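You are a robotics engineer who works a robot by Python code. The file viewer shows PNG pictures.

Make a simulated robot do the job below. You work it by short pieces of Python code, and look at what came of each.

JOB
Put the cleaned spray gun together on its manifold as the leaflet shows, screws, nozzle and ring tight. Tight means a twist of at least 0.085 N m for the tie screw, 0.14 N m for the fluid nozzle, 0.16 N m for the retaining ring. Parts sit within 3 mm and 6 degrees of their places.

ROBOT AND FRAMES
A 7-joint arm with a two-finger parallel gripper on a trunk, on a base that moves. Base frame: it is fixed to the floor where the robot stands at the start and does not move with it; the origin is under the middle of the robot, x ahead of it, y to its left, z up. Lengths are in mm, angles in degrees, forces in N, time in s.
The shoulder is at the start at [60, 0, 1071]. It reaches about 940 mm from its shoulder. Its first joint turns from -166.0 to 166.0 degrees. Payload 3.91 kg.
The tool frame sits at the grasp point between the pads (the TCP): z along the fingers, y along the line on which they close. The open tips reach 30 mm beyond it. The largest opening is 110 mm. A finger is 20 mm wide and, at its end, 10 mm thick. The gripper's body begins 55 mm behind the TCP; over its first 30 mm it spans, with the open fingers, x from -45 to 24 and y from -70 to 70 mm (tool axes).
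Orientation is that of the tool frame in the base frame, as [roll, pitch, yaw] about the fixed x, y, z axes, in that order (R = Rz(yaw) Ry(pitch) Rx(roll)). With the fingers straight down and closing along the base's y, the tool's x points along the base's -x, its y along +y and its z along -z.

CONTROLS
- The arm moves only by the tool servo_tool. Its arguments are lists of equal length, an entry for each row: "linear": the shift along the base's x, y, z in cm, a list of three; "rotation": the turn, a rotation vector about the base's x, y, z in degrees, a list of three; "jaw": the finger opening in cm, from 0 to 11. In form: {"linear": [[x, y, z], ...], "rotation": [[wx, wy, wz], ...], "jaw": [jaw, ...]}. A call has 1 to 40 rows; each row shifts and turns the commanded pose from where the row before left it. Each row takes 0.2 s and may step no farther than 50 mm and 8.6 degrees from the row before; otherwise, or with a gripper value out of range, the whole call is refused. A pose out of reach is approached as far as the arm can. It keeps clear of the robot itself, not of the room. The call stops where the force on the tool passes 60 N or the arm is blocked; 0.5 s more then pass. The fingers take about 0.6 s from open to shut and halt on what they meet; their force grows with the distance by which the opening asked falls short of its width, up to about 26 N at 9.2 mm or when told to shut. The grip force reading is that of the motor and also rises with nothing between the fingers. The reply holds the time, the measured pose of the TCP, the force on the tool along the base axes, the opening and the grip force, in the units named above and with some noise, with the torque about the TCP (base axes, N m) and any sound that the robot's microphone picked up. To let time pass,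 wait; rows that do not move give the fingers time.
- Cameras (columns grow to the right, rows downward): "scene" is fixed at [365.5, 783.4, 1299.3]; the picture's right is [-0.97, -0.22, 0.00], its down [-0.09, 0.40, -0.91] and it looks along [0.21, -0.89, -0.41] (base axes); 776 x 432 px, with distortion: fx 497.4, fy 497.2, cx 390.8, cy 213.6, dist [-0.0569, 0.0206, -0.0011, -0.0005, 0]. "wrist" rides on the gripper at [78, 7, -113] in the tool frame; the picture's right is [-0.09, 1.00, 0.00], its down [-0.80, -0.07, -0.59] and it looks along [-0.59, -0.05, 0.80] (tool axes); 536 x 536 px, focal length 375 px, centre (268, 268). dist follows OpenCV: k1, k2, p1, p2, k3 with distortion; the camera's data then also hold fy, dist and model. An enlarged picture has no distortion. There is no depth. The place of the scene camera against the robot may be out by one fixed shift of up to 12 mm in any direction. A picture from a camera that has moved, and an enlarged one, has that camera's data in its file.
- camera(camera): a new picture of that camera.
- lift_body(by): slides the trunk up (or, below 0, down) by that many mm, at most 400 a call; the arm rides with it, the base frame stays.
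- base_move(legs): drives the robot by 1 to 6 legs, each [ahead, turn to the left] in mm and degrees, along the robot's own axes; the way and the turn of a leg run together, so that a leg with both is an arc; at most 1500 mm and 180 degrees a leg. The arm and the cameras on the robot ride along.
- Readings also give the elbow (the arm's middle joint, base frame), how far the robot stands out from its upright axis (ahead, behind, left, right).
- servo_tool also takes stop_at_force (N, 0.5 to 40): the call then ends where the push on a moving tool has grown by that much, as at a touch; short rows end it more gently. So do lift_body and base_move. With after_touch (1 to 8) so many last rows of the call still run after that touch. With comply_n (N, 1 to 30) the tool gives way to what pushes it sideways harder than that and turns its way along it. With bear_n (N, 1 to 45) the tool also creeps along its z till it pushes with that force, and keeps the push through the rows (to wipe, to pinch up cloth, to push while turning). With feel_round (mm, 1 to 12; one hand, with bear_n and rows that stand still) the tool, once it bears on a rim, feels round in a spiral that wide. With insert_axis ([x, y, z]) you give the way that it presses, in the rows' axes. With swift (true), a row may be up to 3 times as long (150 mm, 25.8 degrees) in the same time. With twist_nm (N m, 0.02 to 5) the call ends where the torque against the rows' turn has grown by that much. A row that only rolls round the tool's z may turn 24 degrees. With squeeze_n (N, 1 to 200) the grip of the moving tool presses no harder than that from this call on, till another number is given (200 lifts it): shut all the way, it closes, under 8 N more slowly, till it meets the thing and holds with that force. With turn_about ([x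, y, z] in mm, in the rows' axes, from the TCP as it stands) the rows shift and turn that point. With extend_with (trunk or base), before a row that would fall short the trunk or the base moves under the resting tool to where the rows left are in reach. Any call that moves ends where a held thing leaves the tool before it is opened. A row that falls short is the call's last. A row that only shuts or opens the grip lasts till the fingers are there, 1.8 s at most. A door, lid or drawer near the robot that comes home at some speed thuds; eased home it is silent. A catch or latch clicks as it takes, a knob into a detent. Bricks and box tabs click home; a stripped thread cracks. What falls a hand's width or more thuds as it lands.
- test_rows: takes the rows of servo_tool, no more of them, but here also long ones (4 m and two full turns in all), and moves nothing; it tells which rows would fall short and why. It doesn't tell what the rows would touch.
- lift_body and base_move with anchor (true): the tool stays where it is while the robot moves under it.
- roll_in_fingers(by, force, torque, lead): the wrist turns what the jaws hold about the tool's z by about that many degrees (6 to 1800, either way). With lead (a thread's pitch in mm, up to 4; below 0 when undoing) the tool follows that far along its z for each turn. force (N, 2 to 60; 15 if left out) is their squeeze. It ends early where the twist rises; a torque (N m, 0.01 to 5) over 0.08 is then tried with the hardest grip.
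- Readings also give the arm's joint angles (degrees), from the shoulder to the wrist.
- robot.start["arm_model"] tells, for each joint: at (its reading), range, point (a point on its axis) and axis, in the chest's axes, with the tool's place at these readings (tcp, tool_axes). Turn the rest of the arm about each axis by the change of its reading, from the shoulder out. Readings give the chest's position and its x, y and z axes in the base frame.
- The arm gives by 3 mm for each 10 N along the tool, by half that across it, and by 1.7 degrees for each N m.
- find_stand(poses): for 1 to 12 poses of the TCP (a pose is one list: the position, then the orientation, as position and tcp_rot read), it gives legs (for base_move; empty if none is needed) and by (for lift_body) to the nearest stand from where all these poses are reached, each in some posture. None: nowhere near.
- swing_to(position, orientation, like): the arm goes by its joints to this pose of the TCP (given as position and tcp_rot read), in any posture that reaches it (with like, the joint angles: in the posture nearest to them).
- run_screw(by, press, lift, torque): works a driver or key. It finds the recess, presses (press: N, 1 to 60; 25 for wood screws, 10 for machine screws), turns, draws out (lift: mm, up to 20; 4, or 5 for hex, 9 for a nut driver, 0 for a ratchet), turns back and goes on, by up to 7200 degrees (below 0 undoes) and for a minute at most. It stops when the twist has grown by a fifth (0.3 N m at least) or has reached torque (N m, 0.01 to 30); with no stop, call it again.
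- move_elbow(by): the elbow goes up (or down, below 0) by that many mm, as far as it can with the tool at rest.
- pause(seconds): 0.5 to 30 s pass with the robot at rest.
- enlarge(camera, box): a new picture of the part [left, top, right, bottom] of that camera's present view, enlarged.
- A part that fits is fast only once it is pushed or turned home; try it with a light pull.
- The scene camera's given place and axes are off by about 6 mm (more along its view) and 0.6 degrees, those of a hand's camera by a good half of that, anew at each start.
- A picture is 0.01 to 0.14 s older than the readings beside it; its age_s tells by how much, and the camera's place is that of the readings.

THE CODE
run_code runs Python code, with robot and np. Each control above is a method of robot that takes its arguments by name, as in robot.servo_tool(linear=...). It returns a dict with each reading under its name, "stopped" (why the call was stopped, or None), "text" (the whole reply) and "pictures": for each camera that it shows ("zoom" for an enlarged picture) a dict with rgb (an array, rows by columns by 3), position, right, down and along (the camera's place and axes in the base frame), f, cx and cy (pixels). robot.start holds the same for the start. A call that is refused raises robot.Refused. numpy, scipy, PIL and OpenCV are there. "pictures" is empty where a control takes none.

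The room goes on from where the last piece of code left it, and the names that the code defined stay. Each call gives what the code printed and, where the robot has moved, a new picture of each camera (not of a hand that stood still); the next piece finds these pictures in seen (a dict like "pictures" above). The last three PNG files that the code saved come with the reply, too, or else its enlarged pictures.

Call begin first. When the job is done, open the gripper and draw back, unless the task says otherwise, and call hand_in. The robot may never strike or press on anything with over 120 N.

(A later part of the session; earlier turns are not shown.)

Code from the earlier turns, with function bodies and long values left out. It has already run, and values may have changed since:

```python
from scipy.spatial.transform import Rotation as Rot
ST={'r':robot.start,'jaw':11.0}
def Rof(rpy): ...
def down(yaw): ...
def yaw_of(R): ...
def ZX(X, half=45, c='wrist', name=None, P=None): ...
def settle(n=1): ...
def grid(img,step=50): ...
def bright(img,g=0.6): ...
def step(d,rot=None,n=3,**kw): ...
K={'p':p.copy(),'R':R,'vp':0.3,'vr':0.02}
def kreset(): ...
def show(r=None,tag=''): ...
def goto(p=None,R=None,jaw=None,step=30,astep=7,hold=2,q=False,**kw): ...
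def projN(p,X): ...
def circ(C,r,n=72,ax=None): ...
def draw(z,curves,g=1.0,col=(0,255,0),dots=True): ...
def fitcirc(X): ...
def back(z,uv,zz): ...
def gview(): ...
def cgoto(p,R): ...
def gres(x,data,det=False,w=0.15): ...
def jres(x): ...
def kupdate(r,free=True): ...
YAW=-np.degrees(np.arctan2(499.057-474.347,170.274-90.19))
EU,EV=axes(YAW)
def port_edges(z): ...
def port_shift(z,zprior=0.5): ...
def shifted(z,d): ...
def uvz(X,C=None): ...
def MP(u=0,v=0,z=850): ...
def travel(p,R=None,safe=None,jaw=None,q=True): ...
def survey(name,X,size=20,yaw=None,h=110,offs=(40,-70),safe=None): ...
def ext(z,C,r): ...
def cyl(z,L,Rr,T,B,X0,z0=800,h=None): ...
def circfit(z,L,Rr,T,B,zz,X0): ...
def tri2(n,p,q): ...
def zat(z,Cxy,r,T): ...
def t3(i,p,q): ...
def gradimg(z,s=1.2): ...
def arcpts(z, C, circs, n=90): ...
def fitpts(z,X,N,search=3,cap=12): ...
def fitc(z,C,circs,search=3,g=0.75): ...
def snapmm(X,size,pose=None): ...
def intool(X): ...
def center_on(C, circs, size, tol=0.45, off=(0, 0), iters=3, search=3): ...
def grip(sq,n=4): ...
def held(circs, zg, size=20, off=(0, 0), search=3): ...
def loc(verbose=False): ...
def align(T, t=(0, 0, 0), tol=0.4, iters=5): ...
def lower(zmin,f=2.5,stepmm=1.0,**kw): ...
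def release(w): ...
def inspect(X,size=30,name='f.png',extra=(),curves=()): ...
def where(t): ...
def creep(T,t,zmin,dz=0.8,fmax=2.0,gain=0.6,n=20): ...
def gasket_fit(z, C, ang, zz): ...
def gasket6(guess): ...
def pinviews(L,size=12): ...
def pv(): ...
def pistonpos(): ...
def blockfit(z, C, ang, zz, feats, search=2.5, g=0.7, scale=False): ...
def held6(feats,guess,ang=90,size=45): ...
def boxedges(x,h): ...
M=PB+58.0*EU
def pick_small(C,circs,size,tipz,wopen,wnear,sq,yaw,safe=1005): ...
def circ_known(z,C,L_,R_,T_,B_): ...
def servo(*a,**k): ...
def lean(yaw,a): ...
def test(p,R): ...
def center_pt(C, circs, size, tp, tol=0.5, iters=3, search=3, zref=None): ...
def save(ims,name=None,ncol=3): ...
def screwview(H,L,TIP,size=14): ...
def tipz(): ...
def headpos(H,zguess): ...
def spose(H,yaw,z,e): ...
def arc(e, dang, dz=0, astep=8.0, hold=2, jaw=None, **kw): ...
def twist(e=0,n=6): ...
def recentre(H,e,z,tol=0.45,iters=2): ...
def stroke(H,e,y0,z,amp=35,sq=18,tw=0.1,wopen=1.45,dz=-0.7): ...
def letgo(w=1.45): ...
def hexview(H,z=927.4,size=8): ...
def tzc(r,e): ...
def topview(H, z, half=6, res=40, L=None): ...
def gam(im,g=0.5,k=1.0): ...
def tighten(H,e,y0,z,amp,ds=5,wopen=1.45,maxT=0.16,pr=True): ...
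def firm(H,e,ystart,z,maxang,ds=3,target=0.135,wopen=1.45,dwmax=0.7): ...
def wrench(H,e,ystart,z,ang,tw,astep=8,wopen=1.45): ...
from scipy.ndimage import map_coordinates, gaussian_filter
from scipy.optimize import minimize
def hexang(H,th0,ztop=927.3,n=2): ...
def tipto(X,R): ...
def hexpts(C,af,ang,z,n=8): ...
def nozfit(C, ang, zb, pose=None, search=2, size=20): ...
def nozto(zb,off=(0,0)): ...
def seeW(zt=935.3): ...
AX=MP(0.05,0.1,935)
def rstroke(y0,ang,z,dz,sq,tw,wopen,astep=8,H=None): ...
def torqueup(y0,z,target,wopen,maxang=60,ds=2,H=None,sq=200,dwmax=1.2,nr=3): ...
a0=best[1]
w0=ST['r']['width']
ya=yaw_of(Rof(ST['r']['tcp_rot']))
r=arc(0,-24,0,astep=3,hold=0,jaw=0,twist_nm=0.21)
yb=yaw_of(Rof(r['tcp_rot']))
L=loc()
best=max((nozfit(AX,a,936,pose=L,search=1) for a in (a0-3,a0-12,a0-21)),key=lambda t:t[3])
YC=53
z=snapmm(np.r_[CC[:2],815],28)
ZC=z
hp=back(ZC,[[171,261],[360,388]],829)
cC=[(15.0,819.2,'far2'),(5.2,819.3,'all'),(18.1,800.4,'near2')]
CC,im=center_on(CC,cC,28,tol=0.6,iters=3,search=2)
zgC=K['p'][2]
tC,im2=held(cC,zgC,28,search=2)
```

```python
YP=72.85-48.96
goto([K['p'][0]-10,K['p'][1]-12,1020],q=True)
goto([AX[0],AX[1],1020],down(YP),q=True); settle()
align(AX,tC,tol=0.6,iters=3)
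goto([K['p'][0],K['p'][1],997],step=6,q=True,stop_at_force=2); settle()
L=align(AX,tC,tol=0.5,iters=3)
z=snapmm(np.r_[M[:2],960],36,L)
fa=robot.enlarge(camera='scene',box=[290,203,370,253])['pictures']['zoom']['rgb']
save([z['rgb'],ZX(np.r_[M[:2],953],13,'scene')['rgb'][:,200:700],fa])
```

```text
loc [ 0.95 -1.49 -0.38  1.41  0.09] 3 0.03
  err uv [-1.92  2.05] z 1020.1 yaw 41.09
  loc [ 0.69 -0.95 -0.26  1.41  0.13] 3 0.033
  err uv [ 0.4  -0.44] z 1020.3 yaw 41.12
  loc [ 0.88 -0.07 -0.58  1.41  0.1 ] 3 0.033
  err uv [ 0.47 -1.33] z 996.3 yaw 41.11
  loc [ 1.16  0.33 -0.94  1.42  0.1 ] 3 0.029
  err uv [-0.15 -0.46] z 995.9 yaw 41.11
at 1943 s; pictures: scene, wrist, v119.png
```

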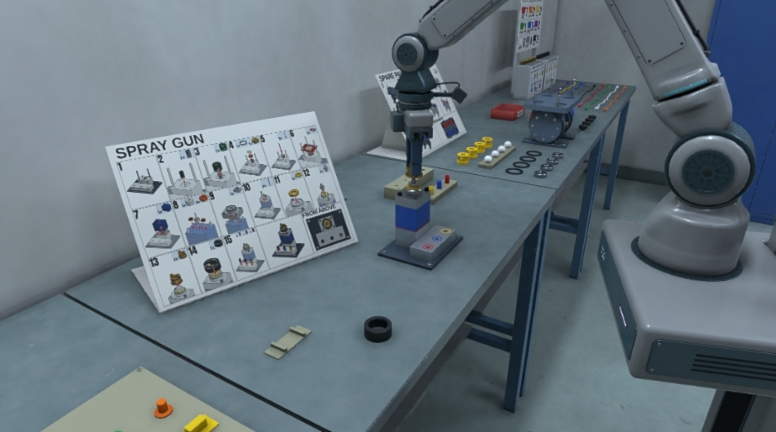

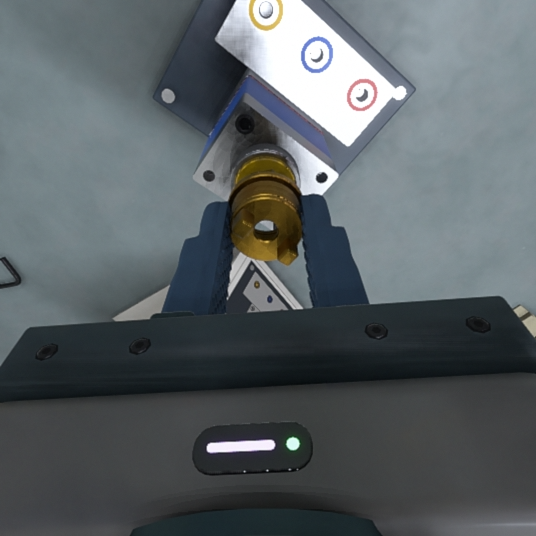

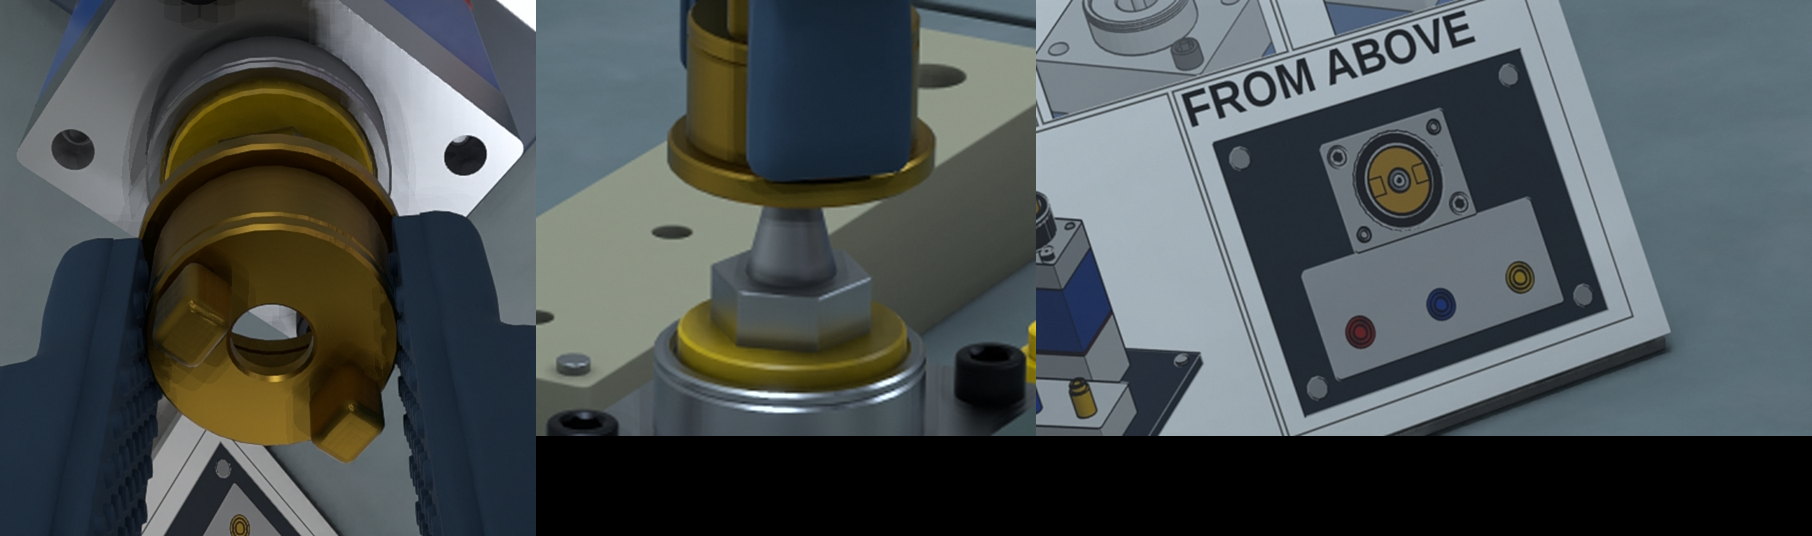

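```python
tC2=tC+[1.35,0,0]
align(AX,tC2,tol=0.5,iters=3)
s1=ZX(np.r_[M[:2],953],13,'scene')['rgb'][:,200:700]
for i in range(9):
    L=loc(); d=AX-L[0]-L[1].apply(tC2); d[2]=0
    r=step(d*0.5+[0,0,-2.2],n=2,upd=False); f=np.array(r['mean force']); print(L[0][2].round(1),np.round([d@EU,d@EV],2),np.round([f@EU,f@EV,f[2]],1))
    if np.linalg.norm(f)>2: break
print(where(tC2))
save([s1,ZX(np.r_[M[:2],944],9,'scene')['rgb']])
```

```text
loc [ 1.16  0.33 -0.94  1.42  0.1 ] 3 0.029
  err uv [0.87 0.42] z 995.9 yaw 41.11
  loc [ 0.18  0.22 -0.96  1.41  0.1 ] 3 0.032
  err uv [0.9 0.4] z 995.9 yaw 41.11
  loc [ 0.47  0.28 -0.63  1.42  0.1 ] 3 0.034
  err uv [-0.27 -0.15] z 996.2 yaw 41.11
996.3 [-0.26 -0.15] [-0.1  0.3 -1.4]
993.9 [-0.43 -0.14] [ 0.3 -0.2 -1.2]
992.2 [-0.54 -0.18] [ 0.2 -0.1 -0.9]
989.6 [-0.64 -0.2 ] [-0.5  0.3 -1. ]
987.2 [0.25 0.32] [-0.   0.1 -0.7]
985.5 [0.22 0.27] [-0.4  0.1 -0.9]
982.9 [ 0.49 -0.71] [-0.3  0.1 -0.9]
980.4 [-0.18  0.25] [ 0.3 -0.1 -0.8]
978.9 [-0.37  0.19] [-0.1  0.2 -0.5]
[  0.11   0.75 976.93]
at 1951 s; pictures: scene, wrist, v120.png
```

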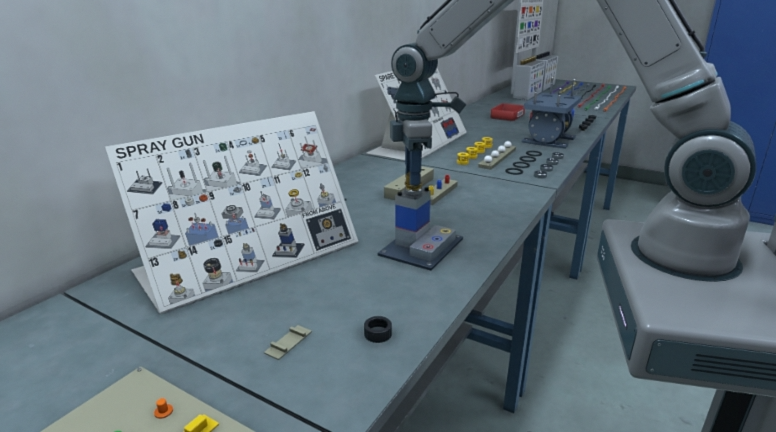

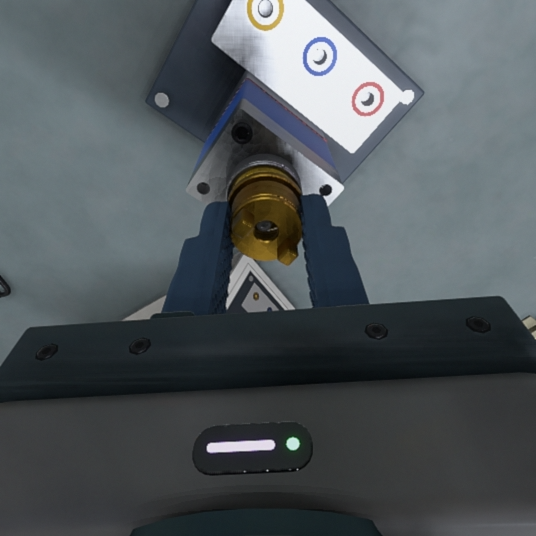

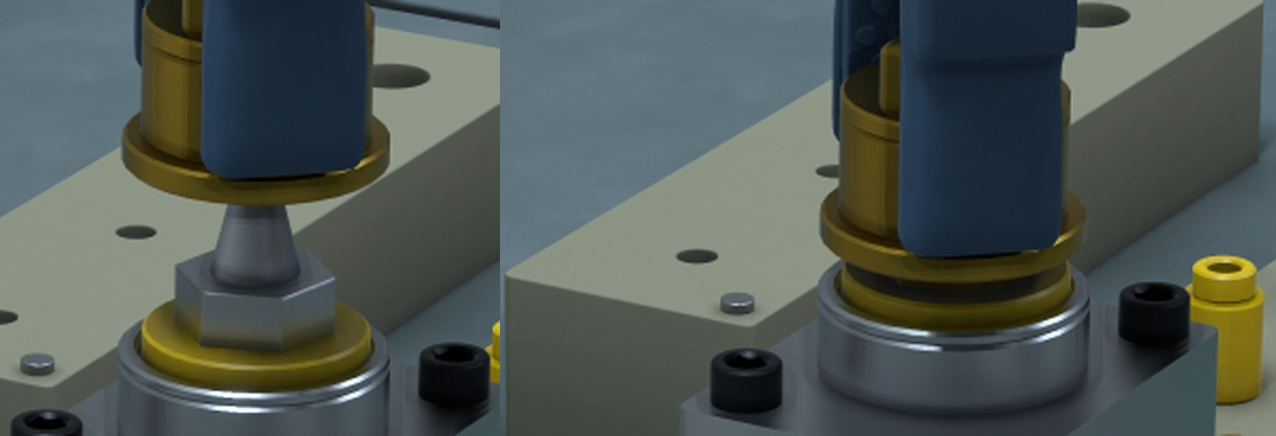

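```python
creep(AX,tC2,968.0,dz=0.9,fmax=1.5,gain=0.5)
print(where(tC2))
s1=ZX(np.r_[M[:2],944],9,'scene')['rgb']
save([s1])
```

```text
[-0.06 -0.65] z 976.9 K 977.1 [0.01, 0.25, -0.53]
   [ 0.4  -0.26] z 975.8 K 976.2 [0.03, -0.2, -1.07]
   [-0.19  0.63] z 974.5 K 975.3 [-0.14, 0.38, -0.63]
   [ 0.22 -0.28] z 974.1 K 974.4 [-0.28, -0.16, -0.54]
   [-0.36  0.57] z 972.7 K 973.5 [0.13, 0.18, -0.9]
   [ 0.09 -0.32] z 972.6 K 972.6 [-0.26, -0.22, 0.1]
   [ 0.14 -0.39] z 972.6 K 971.7 [-0.09, -0.02, 2.19]
[ -0.09   0.5  972.65]
at 1956 s; pictures: scene, wrist, v121.png
```

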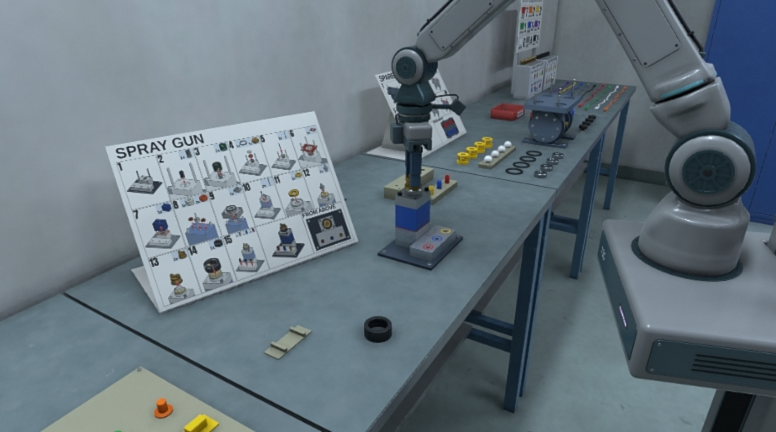

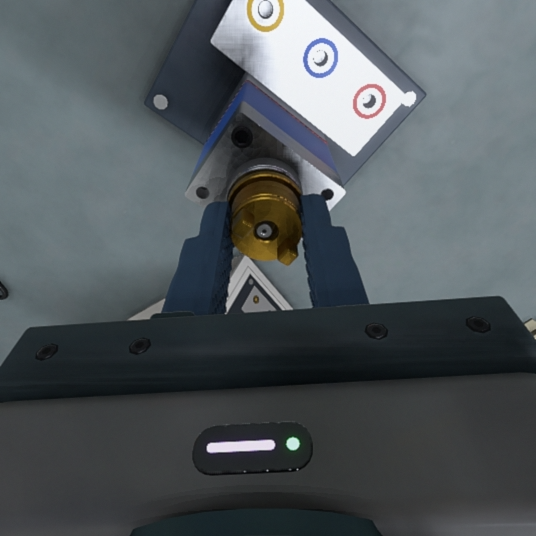

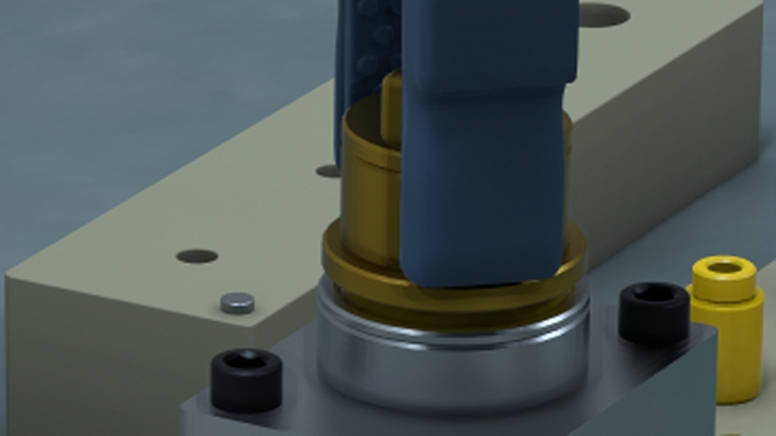

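```python
step([0,0,0.4],upd=False); release(4.0); print(ST['r']['mean force'])
goto([K['p'][0],K['p'][1],1012],step=8,q=True)
goto([K['p'][0],K['p'][1],1025],down(YAW),q=True); settle()
def horns(zt,C):
    return np.vstack([np.array([np.r_[C[:2],zt]+s*(11.2+a)*EV+b*EU for a,b in [(-3,-4),(-3,0),(-3,4),(0,4),(3,4),(3,0),(3,-4),(0,-4)]]) for s in (1,-1)])
L=loc(); z=snapmm(np.r_[M[:2],953],28,L)
C,im,s=fitc(z,np.r_[AX[:2],955.2],[(15.0,955.2,'far2'),(5.2,955.3,'all'),(18.1,938.5,'near2')],2); print(uvz(C,M),s)
save([grid(draw(z,[horns(965,C),circ(np.r_[C[:2],955.3],5.2),circ(np.r_[C[:2],955.3],15)],0.75)),ZX(np.r_[M[:2],944],9,'scene')['rgb']]); ZC2=z
```

```text
[-0.1, -0.22, 0.34]
[  0.84   0.16 955.2 ] 8.25344111856557
at 1962 s; pictures: scene, wrist, v122.png
```

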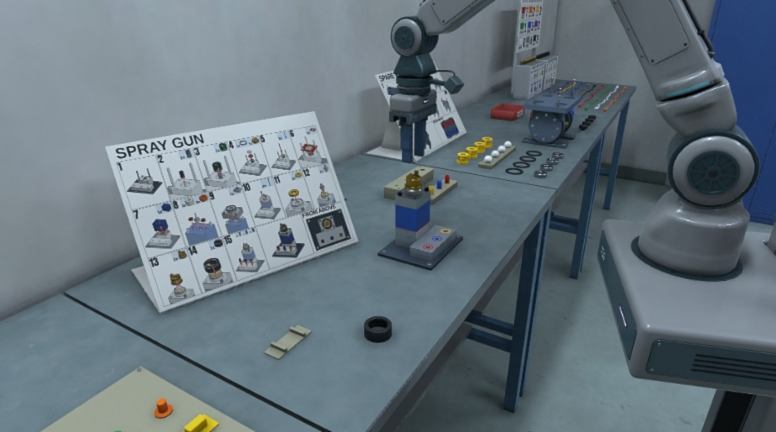

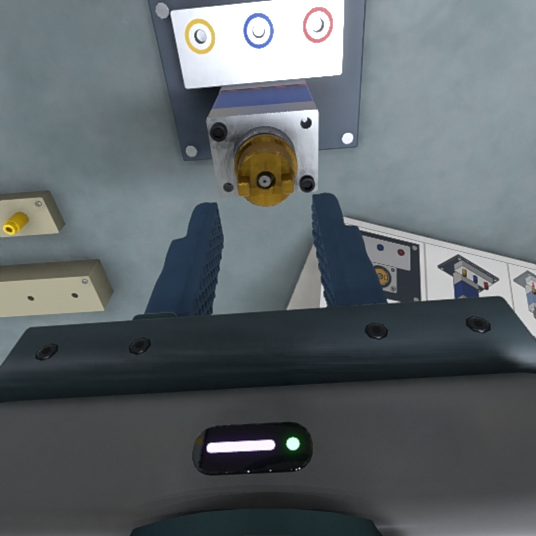

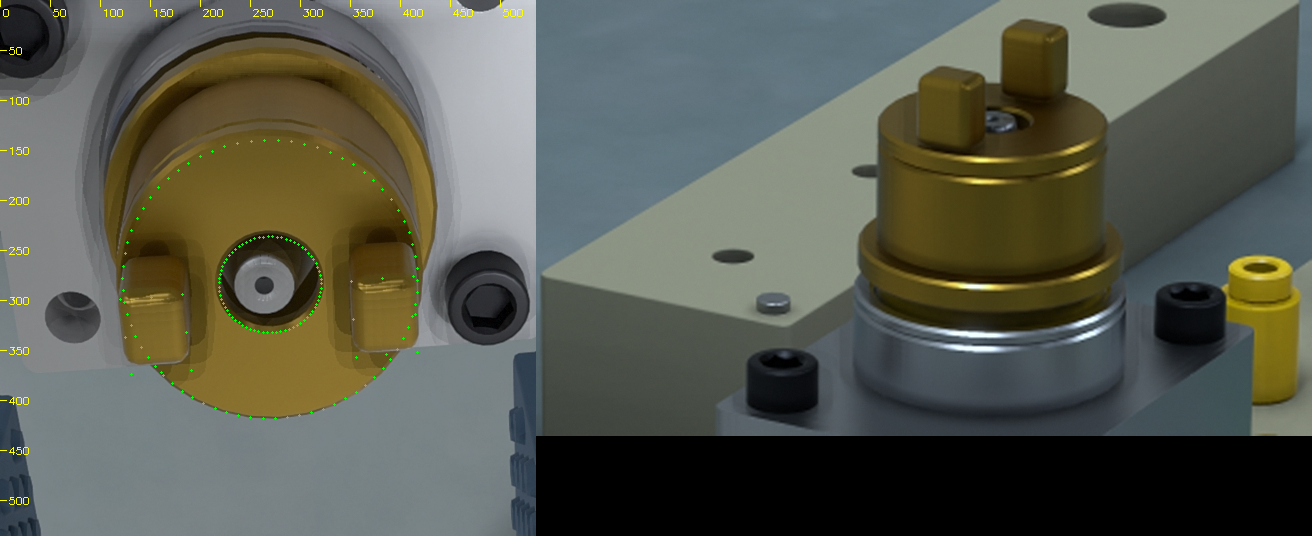

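```python
CR=np.array([536.7,169.6,820.])
travel([CR[0],CR[1],1030],down(YAW),safe=1030,jaw=6.4)
goto([CR[0],CR[1],870],q=True,stop_at_force=4); settle(); show()
z=snapmm(np.r_[CR[:2],812],34); ZR=z
save([grid(draw(z,[circ(np.r_[CR[:2],800],22.1),circ(np.r_[CR[:2],820],22.1),circ(np.r_[CR[:2],820],16.3)],0.5)),bright(ZX(np.r_[CR[:2],812],16,'scene')['rgb'],0.6)])
```

```text
t 1972.2 p [537.7, 169.3, 870.9] K [537.  169.6 870.5] yaw -17.0 tilt(-0.2,-0.3) F [0.36, -0.08, -0.14] T [0.0, 0.02, 0.02] w 64.2 g 0.1
at 1972 s; pictures: scene, wrist, v123.png
```

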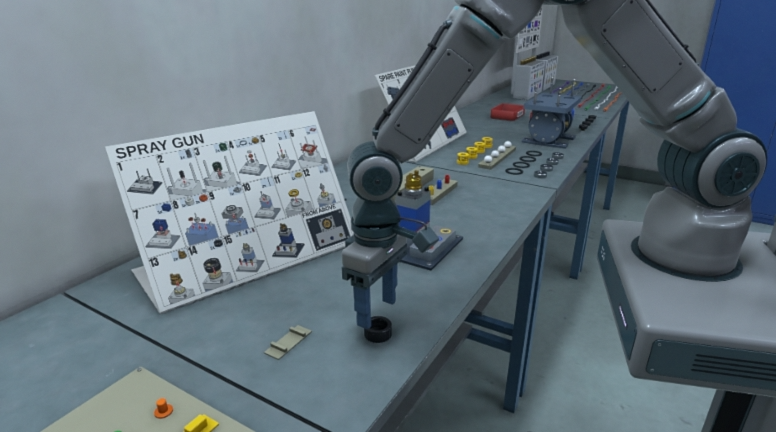

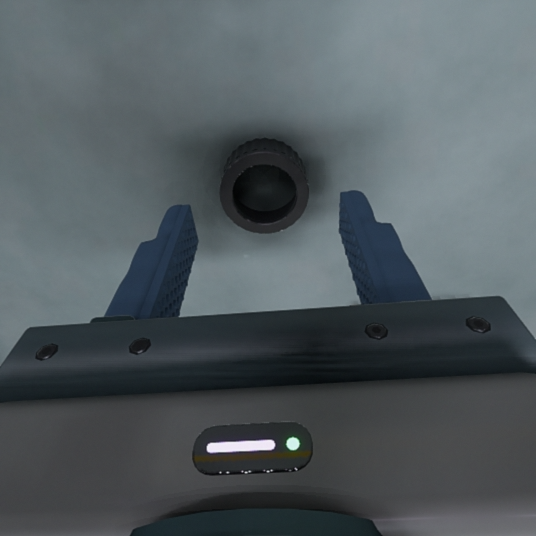

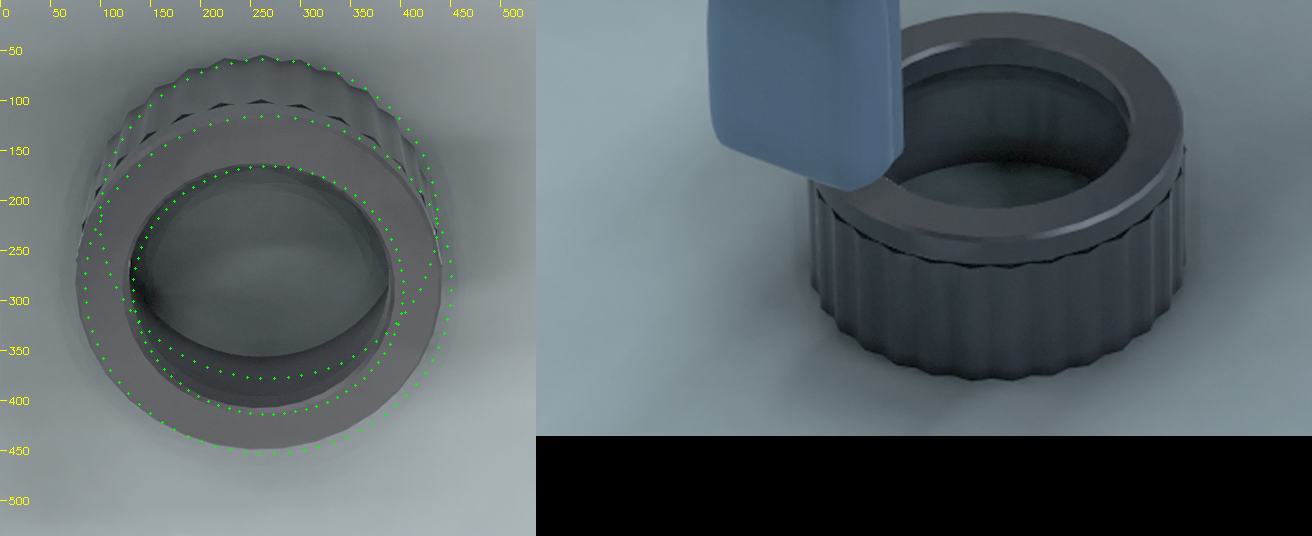

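```python
cR=[(21.9,819.7,'far2'),(16.1,820,'all'),(22.4,800.3,'near2')]
CR,im=center_on(CR,cR,34,tol=0.8,iters=2)
goto([K['p'][0],K['p'][1],838],step=8,q=True,stop_at_force=3); settle()
lower(827,2,0.8); K['p'][2]=830.0
step([0,0,8],upd=False)
CR,im=center_on(CR,cR,34,tol=0.6,iters=3,search=2)
servo([[0,0,0]]*3,jaw=4.9)
grip(15); zgR=K['p'][2]
goto([K['p'][0],K['p'][1],zgR+40],step=10,q=True); settle()
tR,im2=held(cR,zgR,34,search=2)
save([bright(im,0.7),bright(im2,0.7),bright(ZX(K['p']-[0,0,26],17,'scene')['rgb'],0.7)])
```

```text
seen [536.1  168.85] err [-0.9  -0.73] score 7.0
  seen [536.02 168.77] err [-0.08 -0.08] score 7.2
lower TOUCH t 1979.1 p [536.5, 168.3, 830.0] K [536.1 168.8 830.2] yaw -17.0 tilt(-0.2,-0.3) F [0.14, -0.57, 0.41] T [-0.01, -0.04, 0.06] w 64.0 g 0.0 
  seen [536.91 168.38] err [ 0.79 -0.44] score 7.2
  seen [537.54 168.78] err [0.63 0.4 ] score 6.9
  seen [537.15 168.81] err [-0.39  0.03] score 7.1
grip t 1985.0 p [538.0, 167.4, 837.4] K [537.5 168.8 838. ] yaw -17.1 tilt(-0.3,0.2) F [0.05, -0.18, 0.25] T [-0.02, 0.02, -0.02] w 43.6 g 15.1 
held at [ 0.6  0.  18.3] score 8.2
at 1987 s; pictures: scene, wrist, v124.png
```

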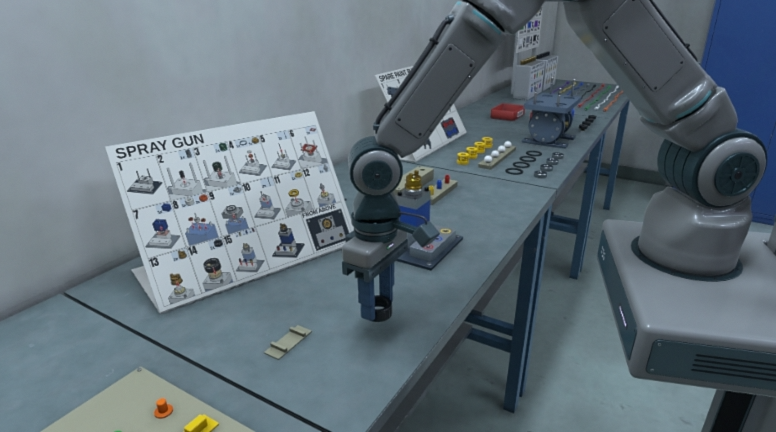

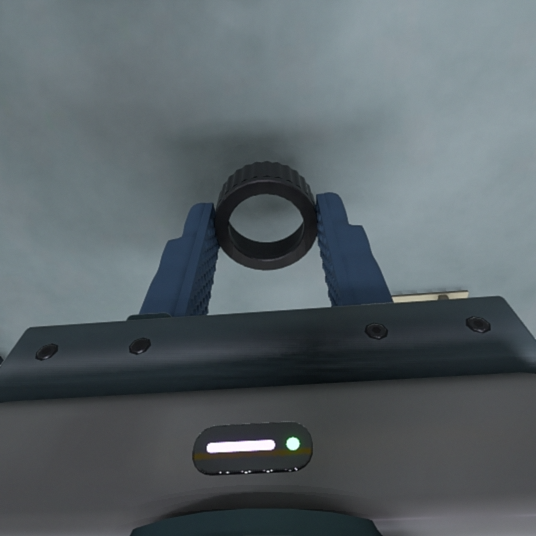

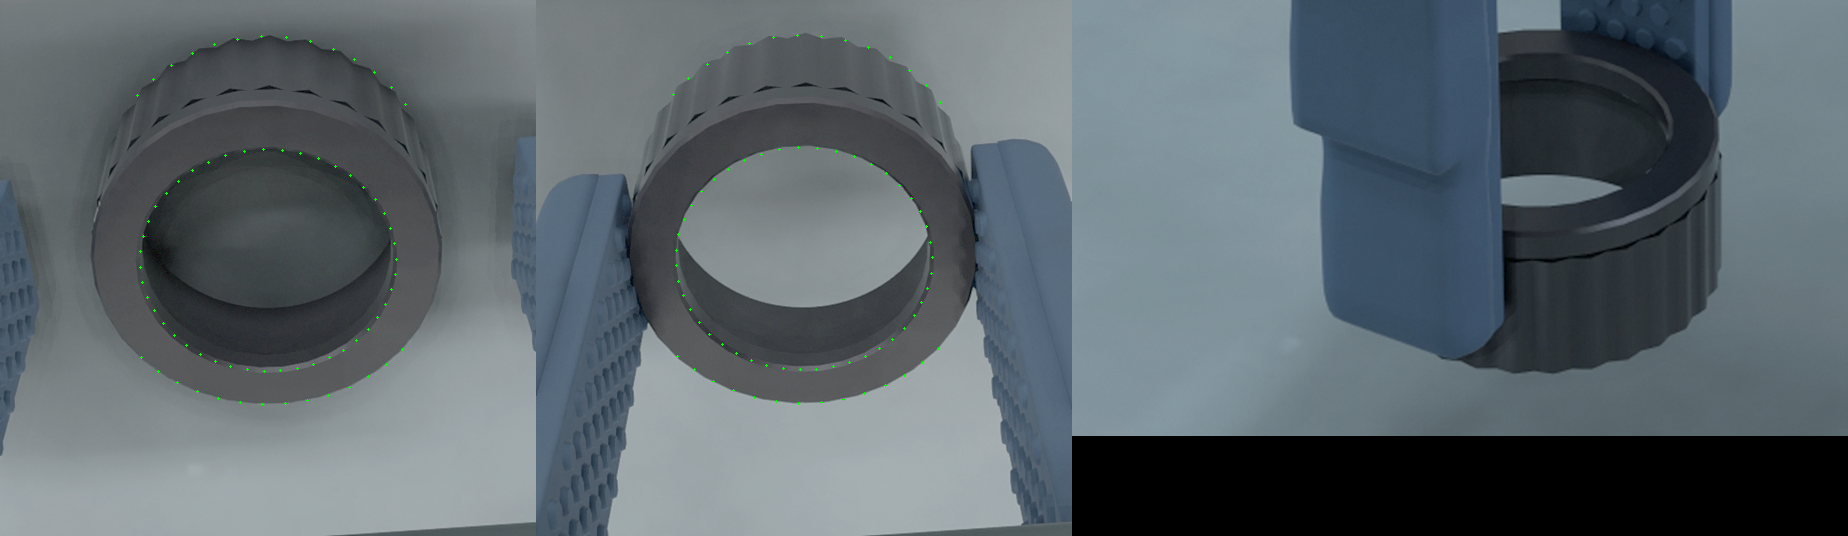

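```python
travel([AX[0],AX[1],1035],down(13),safe=1035); settle()
align(AX,tR,tol=0.6,iters=3)
goto([K['p'][0],K['p'][1],1007],step=6,q=True,stop_at_force=2); settle()
L=align(AX,tR,tol=0.5,iters=3)
z=snapmm(np.r_[M[:2],968],42,L)
save([bright(z['rgb'],0.7),bright(ZX(np.r_[M[:2],962],14,'scene')['rgb'],0.7)])
```

```text
loc [-0.01  0.3  -0.59  1.41 -0.12] 3 0.028
  err uv [ 0.7 -0.1] z 1034.0 yaw 29.87
  loc [-0.65  0.65 -0.56  1.41 -0.14] 3 0.029
  err uv [ 0.72 -0.15] z 1034.1 yaw 29.85
  loc [-0.07  0.24  0.21  1.41 -0.15] 3 0.031
  err uv [-0.68  0.22] z 1034.9 yaw 29.84
  loc [-0.05  0.06  0.12  1.41 -0.12] 3 0.029
  err uv [-0.64  0.13] z 1007.3 yaw 29.85
  loc [ 0.52 -0.22  0.17  1.41 -0.12] 3 0.031
  err uv [-0.64  0.1 ] z 1007.4 yaw 29.85
  loc [-0.02  0.29  0.14  1.42 -0.11] 3 0.03
  err uv [ 0.67 -0.33] z 1007.4 yaw 29.85
at 1997 s; pictures: scene, wrist, v125.png
```

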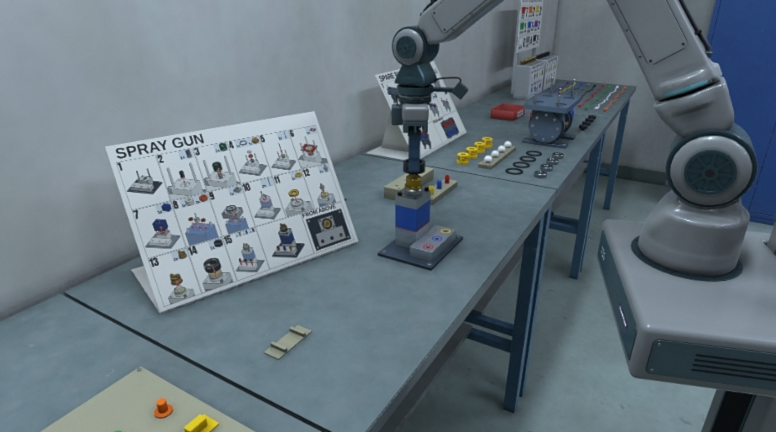

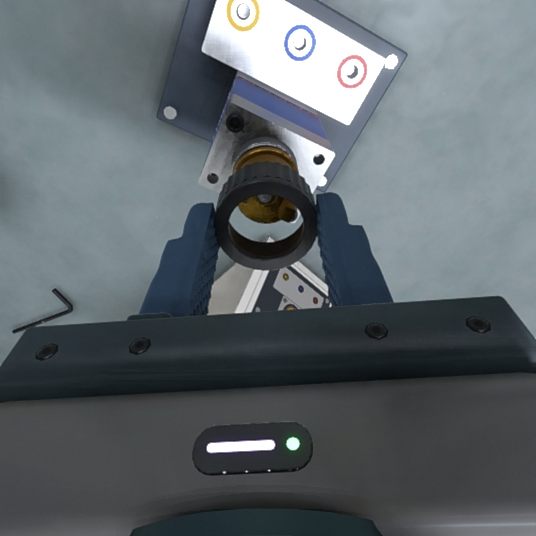

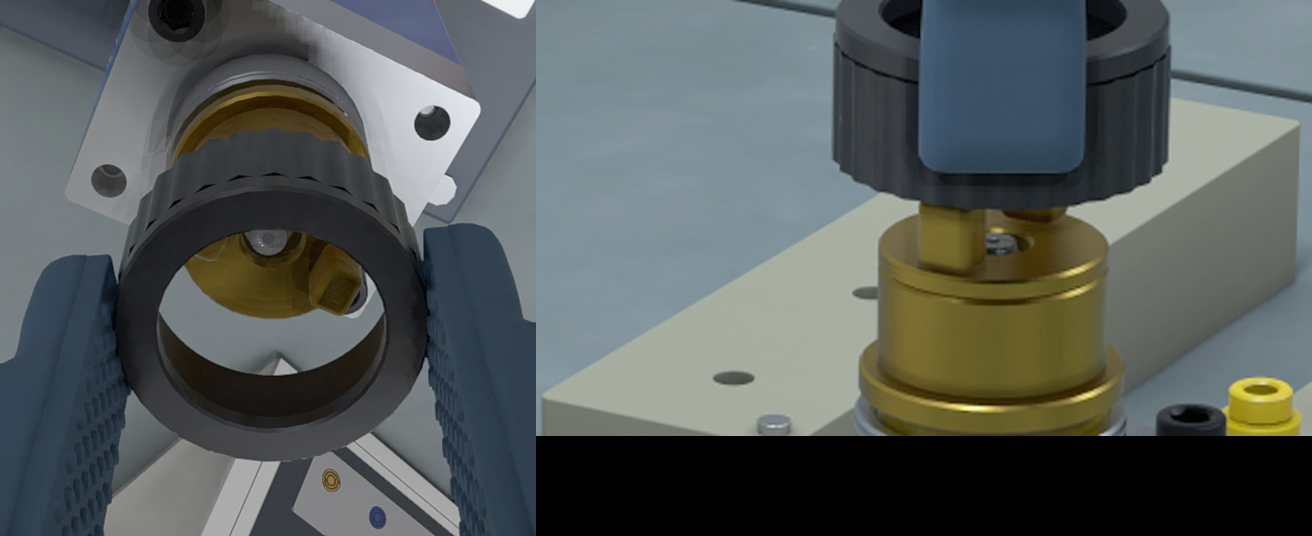

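```python
tR2=tR+[0.25,0,0]; TRg=MP(0.05,0.2,935)
def descend(T,t,zend,dz,fmax=2.0,gain=0.5,n=30):
    for i in range(n):
        L=loc(); d=T-L[0]-L[1].apply(t); d[2]=0
        if L[0][2]<=zend+0.3: break
        r=step(d*gain+[0,0,-min(dz,L[0][2]-zend)],n=2,upd=False); f=np.array(r['mean force']); print(L[0][2].round(1),np.round([d@EU,d@EV],2),np.round([f@EU,f@EV,f[2]],1))
        if np.linalg.norm(f)>fmax: print('force'); return False
    return True
if descend(TRg,tR2,981,3.0):
    s1=bright(ZX(np.r_[M[:2],944],9,'scene')['rgb'],0.7)
    descend(TRg,tR2,962,0.9)
print(where(tR2))
L=loc(); z=snapmm(np.r_[M[:2],950],36,L)
save([bright(z['rgb'],0.7),s1[:,200:700],bright(ZX(np.r_[M[:2],944],9,'scene')['rgb'],0.7)])
```

```text
1007.3 [ 0.89 -0.11] [ 0.2  0.1 -0.4]
1004.3 [0.5  0.31] [ 0.2 -0.  -0.3]
1001.0 [0.41 0.02] [-0.1 -0.2 -0.2]
997.9 [-0.1   0.88] [ 0.1  0.3 -0.1]
995.7 [ 0.41 -0.04] [-0.2 -0.1 -0.4]
992.5 [ 0.19 -0.3 ] [ 0.2 -0.2 -0.3]
989.4 [ 0.08 -0.18] [ 0.1 -0.1 -0. ]
986.6 [-0.19 -0.27] [ 0.3  0.1 -0.4]
983.3 [-0.   -0.31] [ 0.2 -0.3 -0.4]
981.1 [-0.19 -0.33] [ 0.   0.1 -0.2]
979.9 [0.47 0.16] [-0.  -0.6  0.4]
979.1 [0.01 0.31] [0.6 0.6 2.4]
force
[ -0.08  -0.01 979.16]
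at 2006 s; pictures: scene, wrist, v126.png
```

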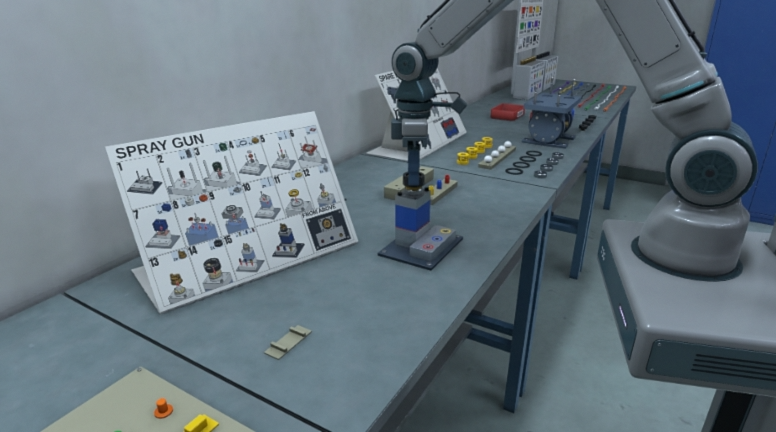

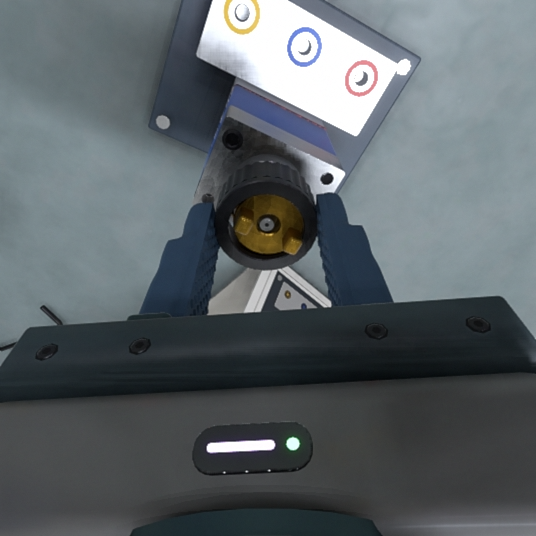

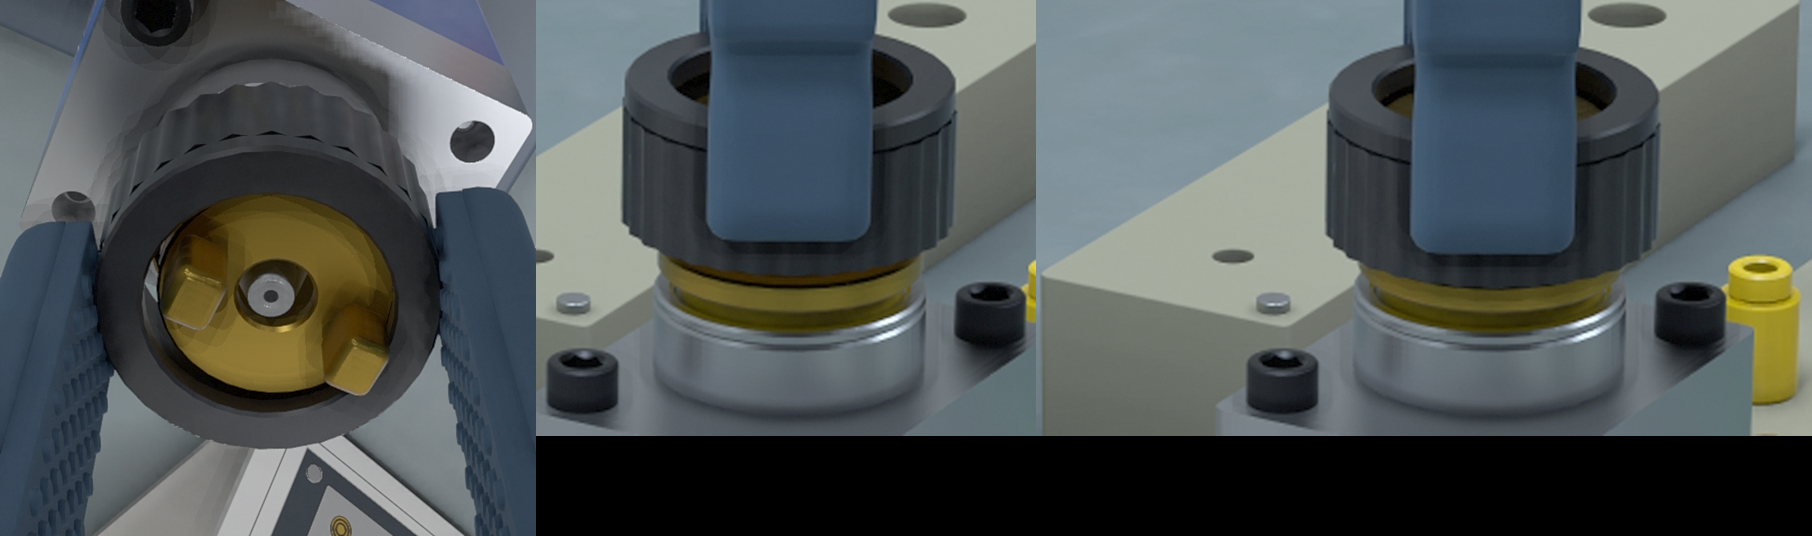

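```python
ty=K['R'].apply([0,1,0]); T2=TRg+0.75*ty
step([0,0,1.3]+0.9*ty,upd=False); print(where(tR2),uvz(T2,M))
ok=descend(T2,tR2,976.5,0.8,gain=0.5)
print(where(tR2))
L=loc(); z=snapmm(np.r_[M[:2],950],36,L)
save([bright(z['rgb'],0.7),bright(ZX(np.r_[M[:2],944],9,'scene')['rgb'],0.7)])
```

```text
[ -0.5    0.83 979.98] [ -0.32   0.85 935.  ]
980.0 [0.18 0.02] [ 0.2  0.3 -0.2]
978.7 [-0.73 -0.44] [-0.1  0.  -0.2]
978.7 [ 0.01 -0.04] [ 0.3  0.4 -0.6]
977.6 [-0.   -0.08] [ 0.3  0.4 -0.1]
[ -0.14   0.95 976.36]
at 2009 s; pictures: scene, wrist, v127.png
```

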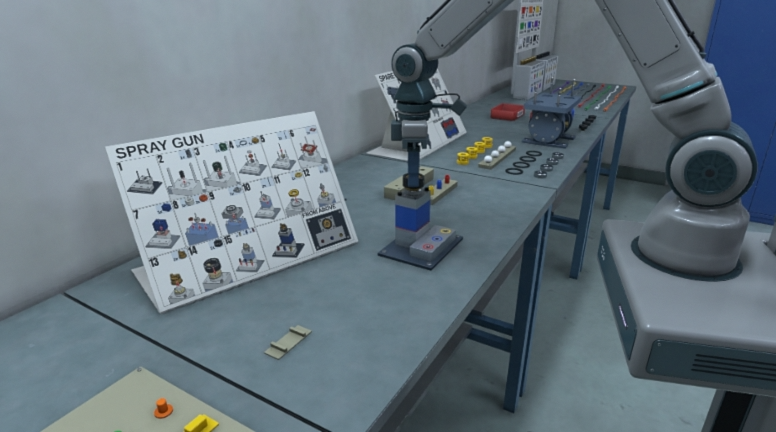

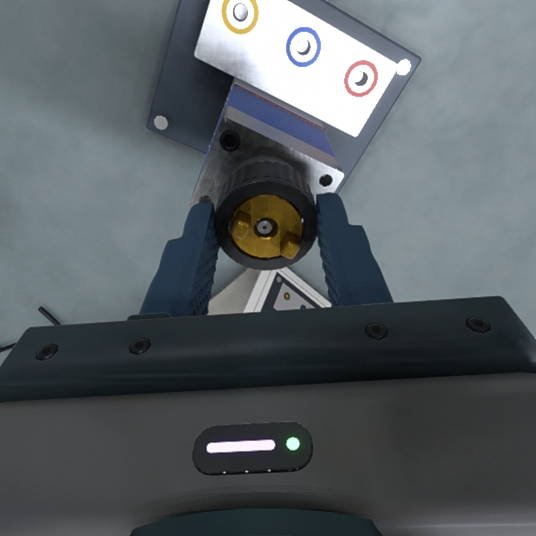

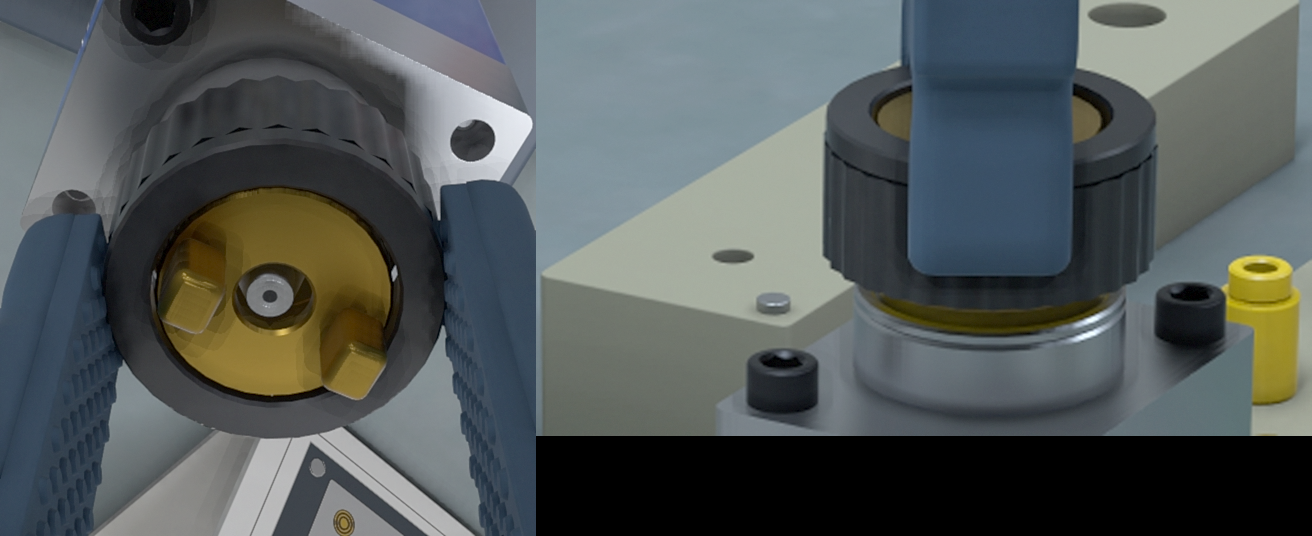

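```python
T3=TRg+0.1*ty
ok=descend(T3,tR2,960,0.8,gain=0.5)
print(where(tR2))
L=loc(); z=snapmm(np.r_[M[:2],948],36,L)
save([bright(z['rgb'],0.7),bright(ZX(np.r_[M[:2],944],9,'scene')['rgb'],0.7)])
```

```text
976.4 [ 0.14 -0.66] [0.1 0.2 0.1]
976.4 [ 0.29 -0.68] [-0.2  0.3 -0.1]
975.3 [-0.31  0.08] [0.2 0.2 0.4]
974.2 [0.36 0.46] [ 0.2  0.4 -0.2]
972.9 [0.22 0.45] [ 0.2 -0.1  0.6]
972.7 [-0.57 -0.12] [-0.5 -0.2 -0.3]
971.6 [0.19 0.34] [ 0.1  0.3 -0.1]
971.6 [0.16 0.31] [-0.3  0.3  0. ]
970.5 [0.15 0.29] [ 0.1  0.2 -0.2]
969.3 [0.03 0.22] [ 0.5  0.  -0.1]
969.1 [ 0.24 -0.19] [ 0.3 -0.9 -1.1]
967.5 [0.16 0.19] [-0.7 -0.3  0.3]
967.4 [0.16 0.17] [-2.5 -0.9  2.4]
force
[ -0.23   0.05 967.47]
at 2019 s; pictures: scene, wrist, v128.png
```

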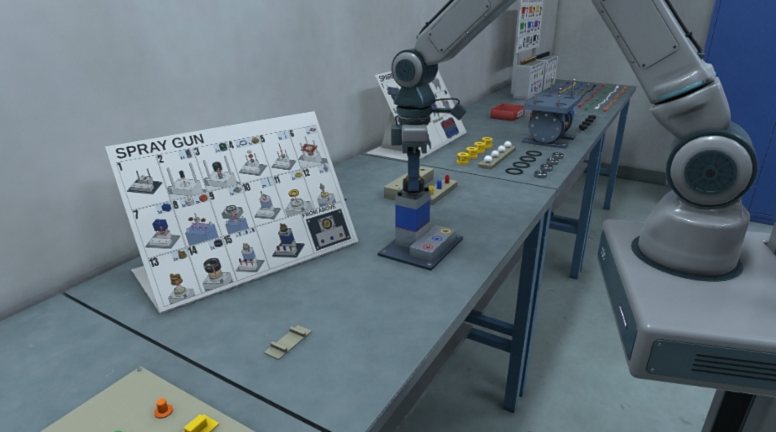

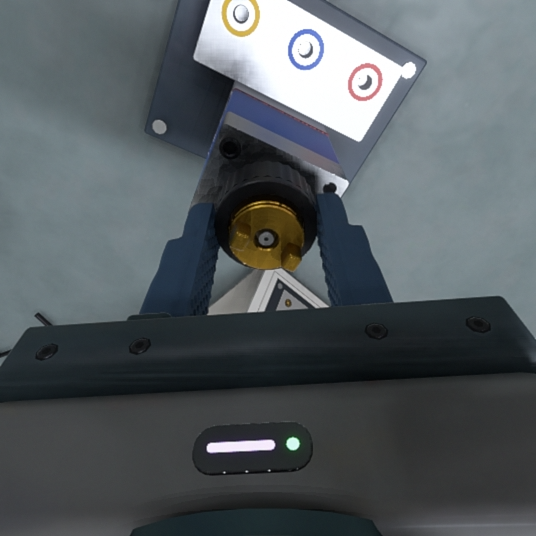

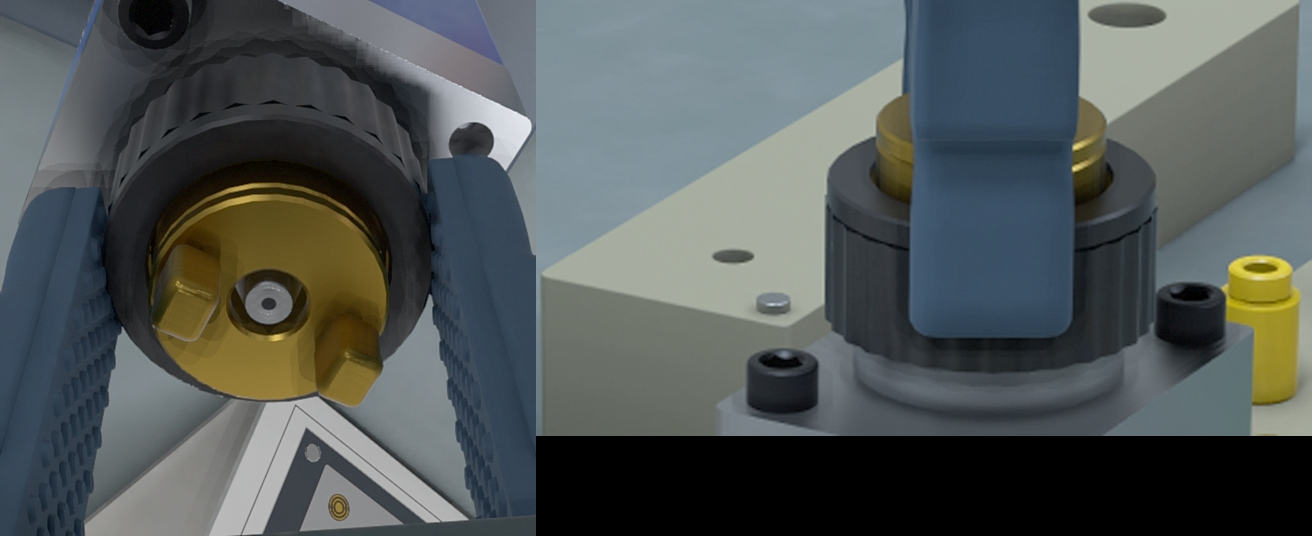

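```python
def hornang(a0=0):
    L=loc(); z=snapmm(np.r_[M[:2],958],26,L); gx,gy=gradimg(z)
    G=gaussian_filter(np.minimum(np.sqrt((gx**2).sum(-1)+(gy**2).sum(-1)),12),1.0)
    def pts(x):
        ev=Rot.from_euler('z',x[0],degrees=True).apply(EV); eu=Rot.from_euler('z',x[0],degrees=True).apply(EU); c=AX+x[1]*EU+x[2]*EV; c=np.r_[c[:2],0]
        o=[]
        for s in (1,-1):
            cc=c+s*11.2*ev
            for t in np.linspace(-2.2,2.2,7): o+=[cc+t*ev+3.9*eu+[0,0,963.0],cc+t*ev-3.6*eu+[0,0,963.6],cc+t*ev-3.9*eu+[0,0,955.6]]
            for t in np.linspace(-3,3,7): o+=[cc+t*eu+3.15*ev+[0,0,963],cc+t*eu-3.15*ev+[0,0,963]]
        return np.array(o)
    f=lambda x:-map_coordinates(G,projN(z,pts(x))[:,::-1].T,order=1).mean()
    b=min((f([a,du,dv]),a,du,dv) for a in np.arange(a0-14,a0+14.1,1) for du in np.arange(-1.2,1.3,0.3) for dv in np.arange(-0.9,1,0.3))
    s=minimize(f,b[1:],method='Nelder-Mead',options=dict(initial_simplex=np.array(b[1:])+np.vstack([np.zeros(3),np.diag([1,.15,.15])])))
    return s.x.round(2),draw(z,[pts(s.x)],0.75)
step(-0.4*EU,upd=False); print(ST['r']['mean force'])
r=arc(0,-90,-0.5,jaw=0,twist_nm=0.1); print(r['stopped'],twist(0,4))
letgo(5.2)
for i in range(2):
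    st,tq,yb=rstroke(41,120,965,-0.7,15,0.1,5.2); letgo(5.2)
    if st: break
arc(0,YAW-yaw_of(K['R']),jaw=5.2,astep=20)
x,im=hornang(); print(x)
save([im,bright(ZX(np.r_[M[:2],944],9,'scene')['rgb'],0.7)])
```

```text
[0.17, -2.67, 2.78]
None (np.float64(0.04), array([-2.1  , -2.95 ,  2.625]))
stroke 120 deg  Tz 0.033 F [ 2.4 -0.1  0.9] [ 1.  -2.7  0.1] w 43.6 43.6 d [-0.4 -0.7 -0.3] 
stroke 120 deg  Tz -0.003 F [-0.3 -0.6  1. ] [ 0.   0.1 -0.2] w 43.5 43.6 d [ 0.7 -0.1 -0.3] 
[-7.11  0.99  0.19]
at 2044 s; pictures: scene, wrist, v129.png
```

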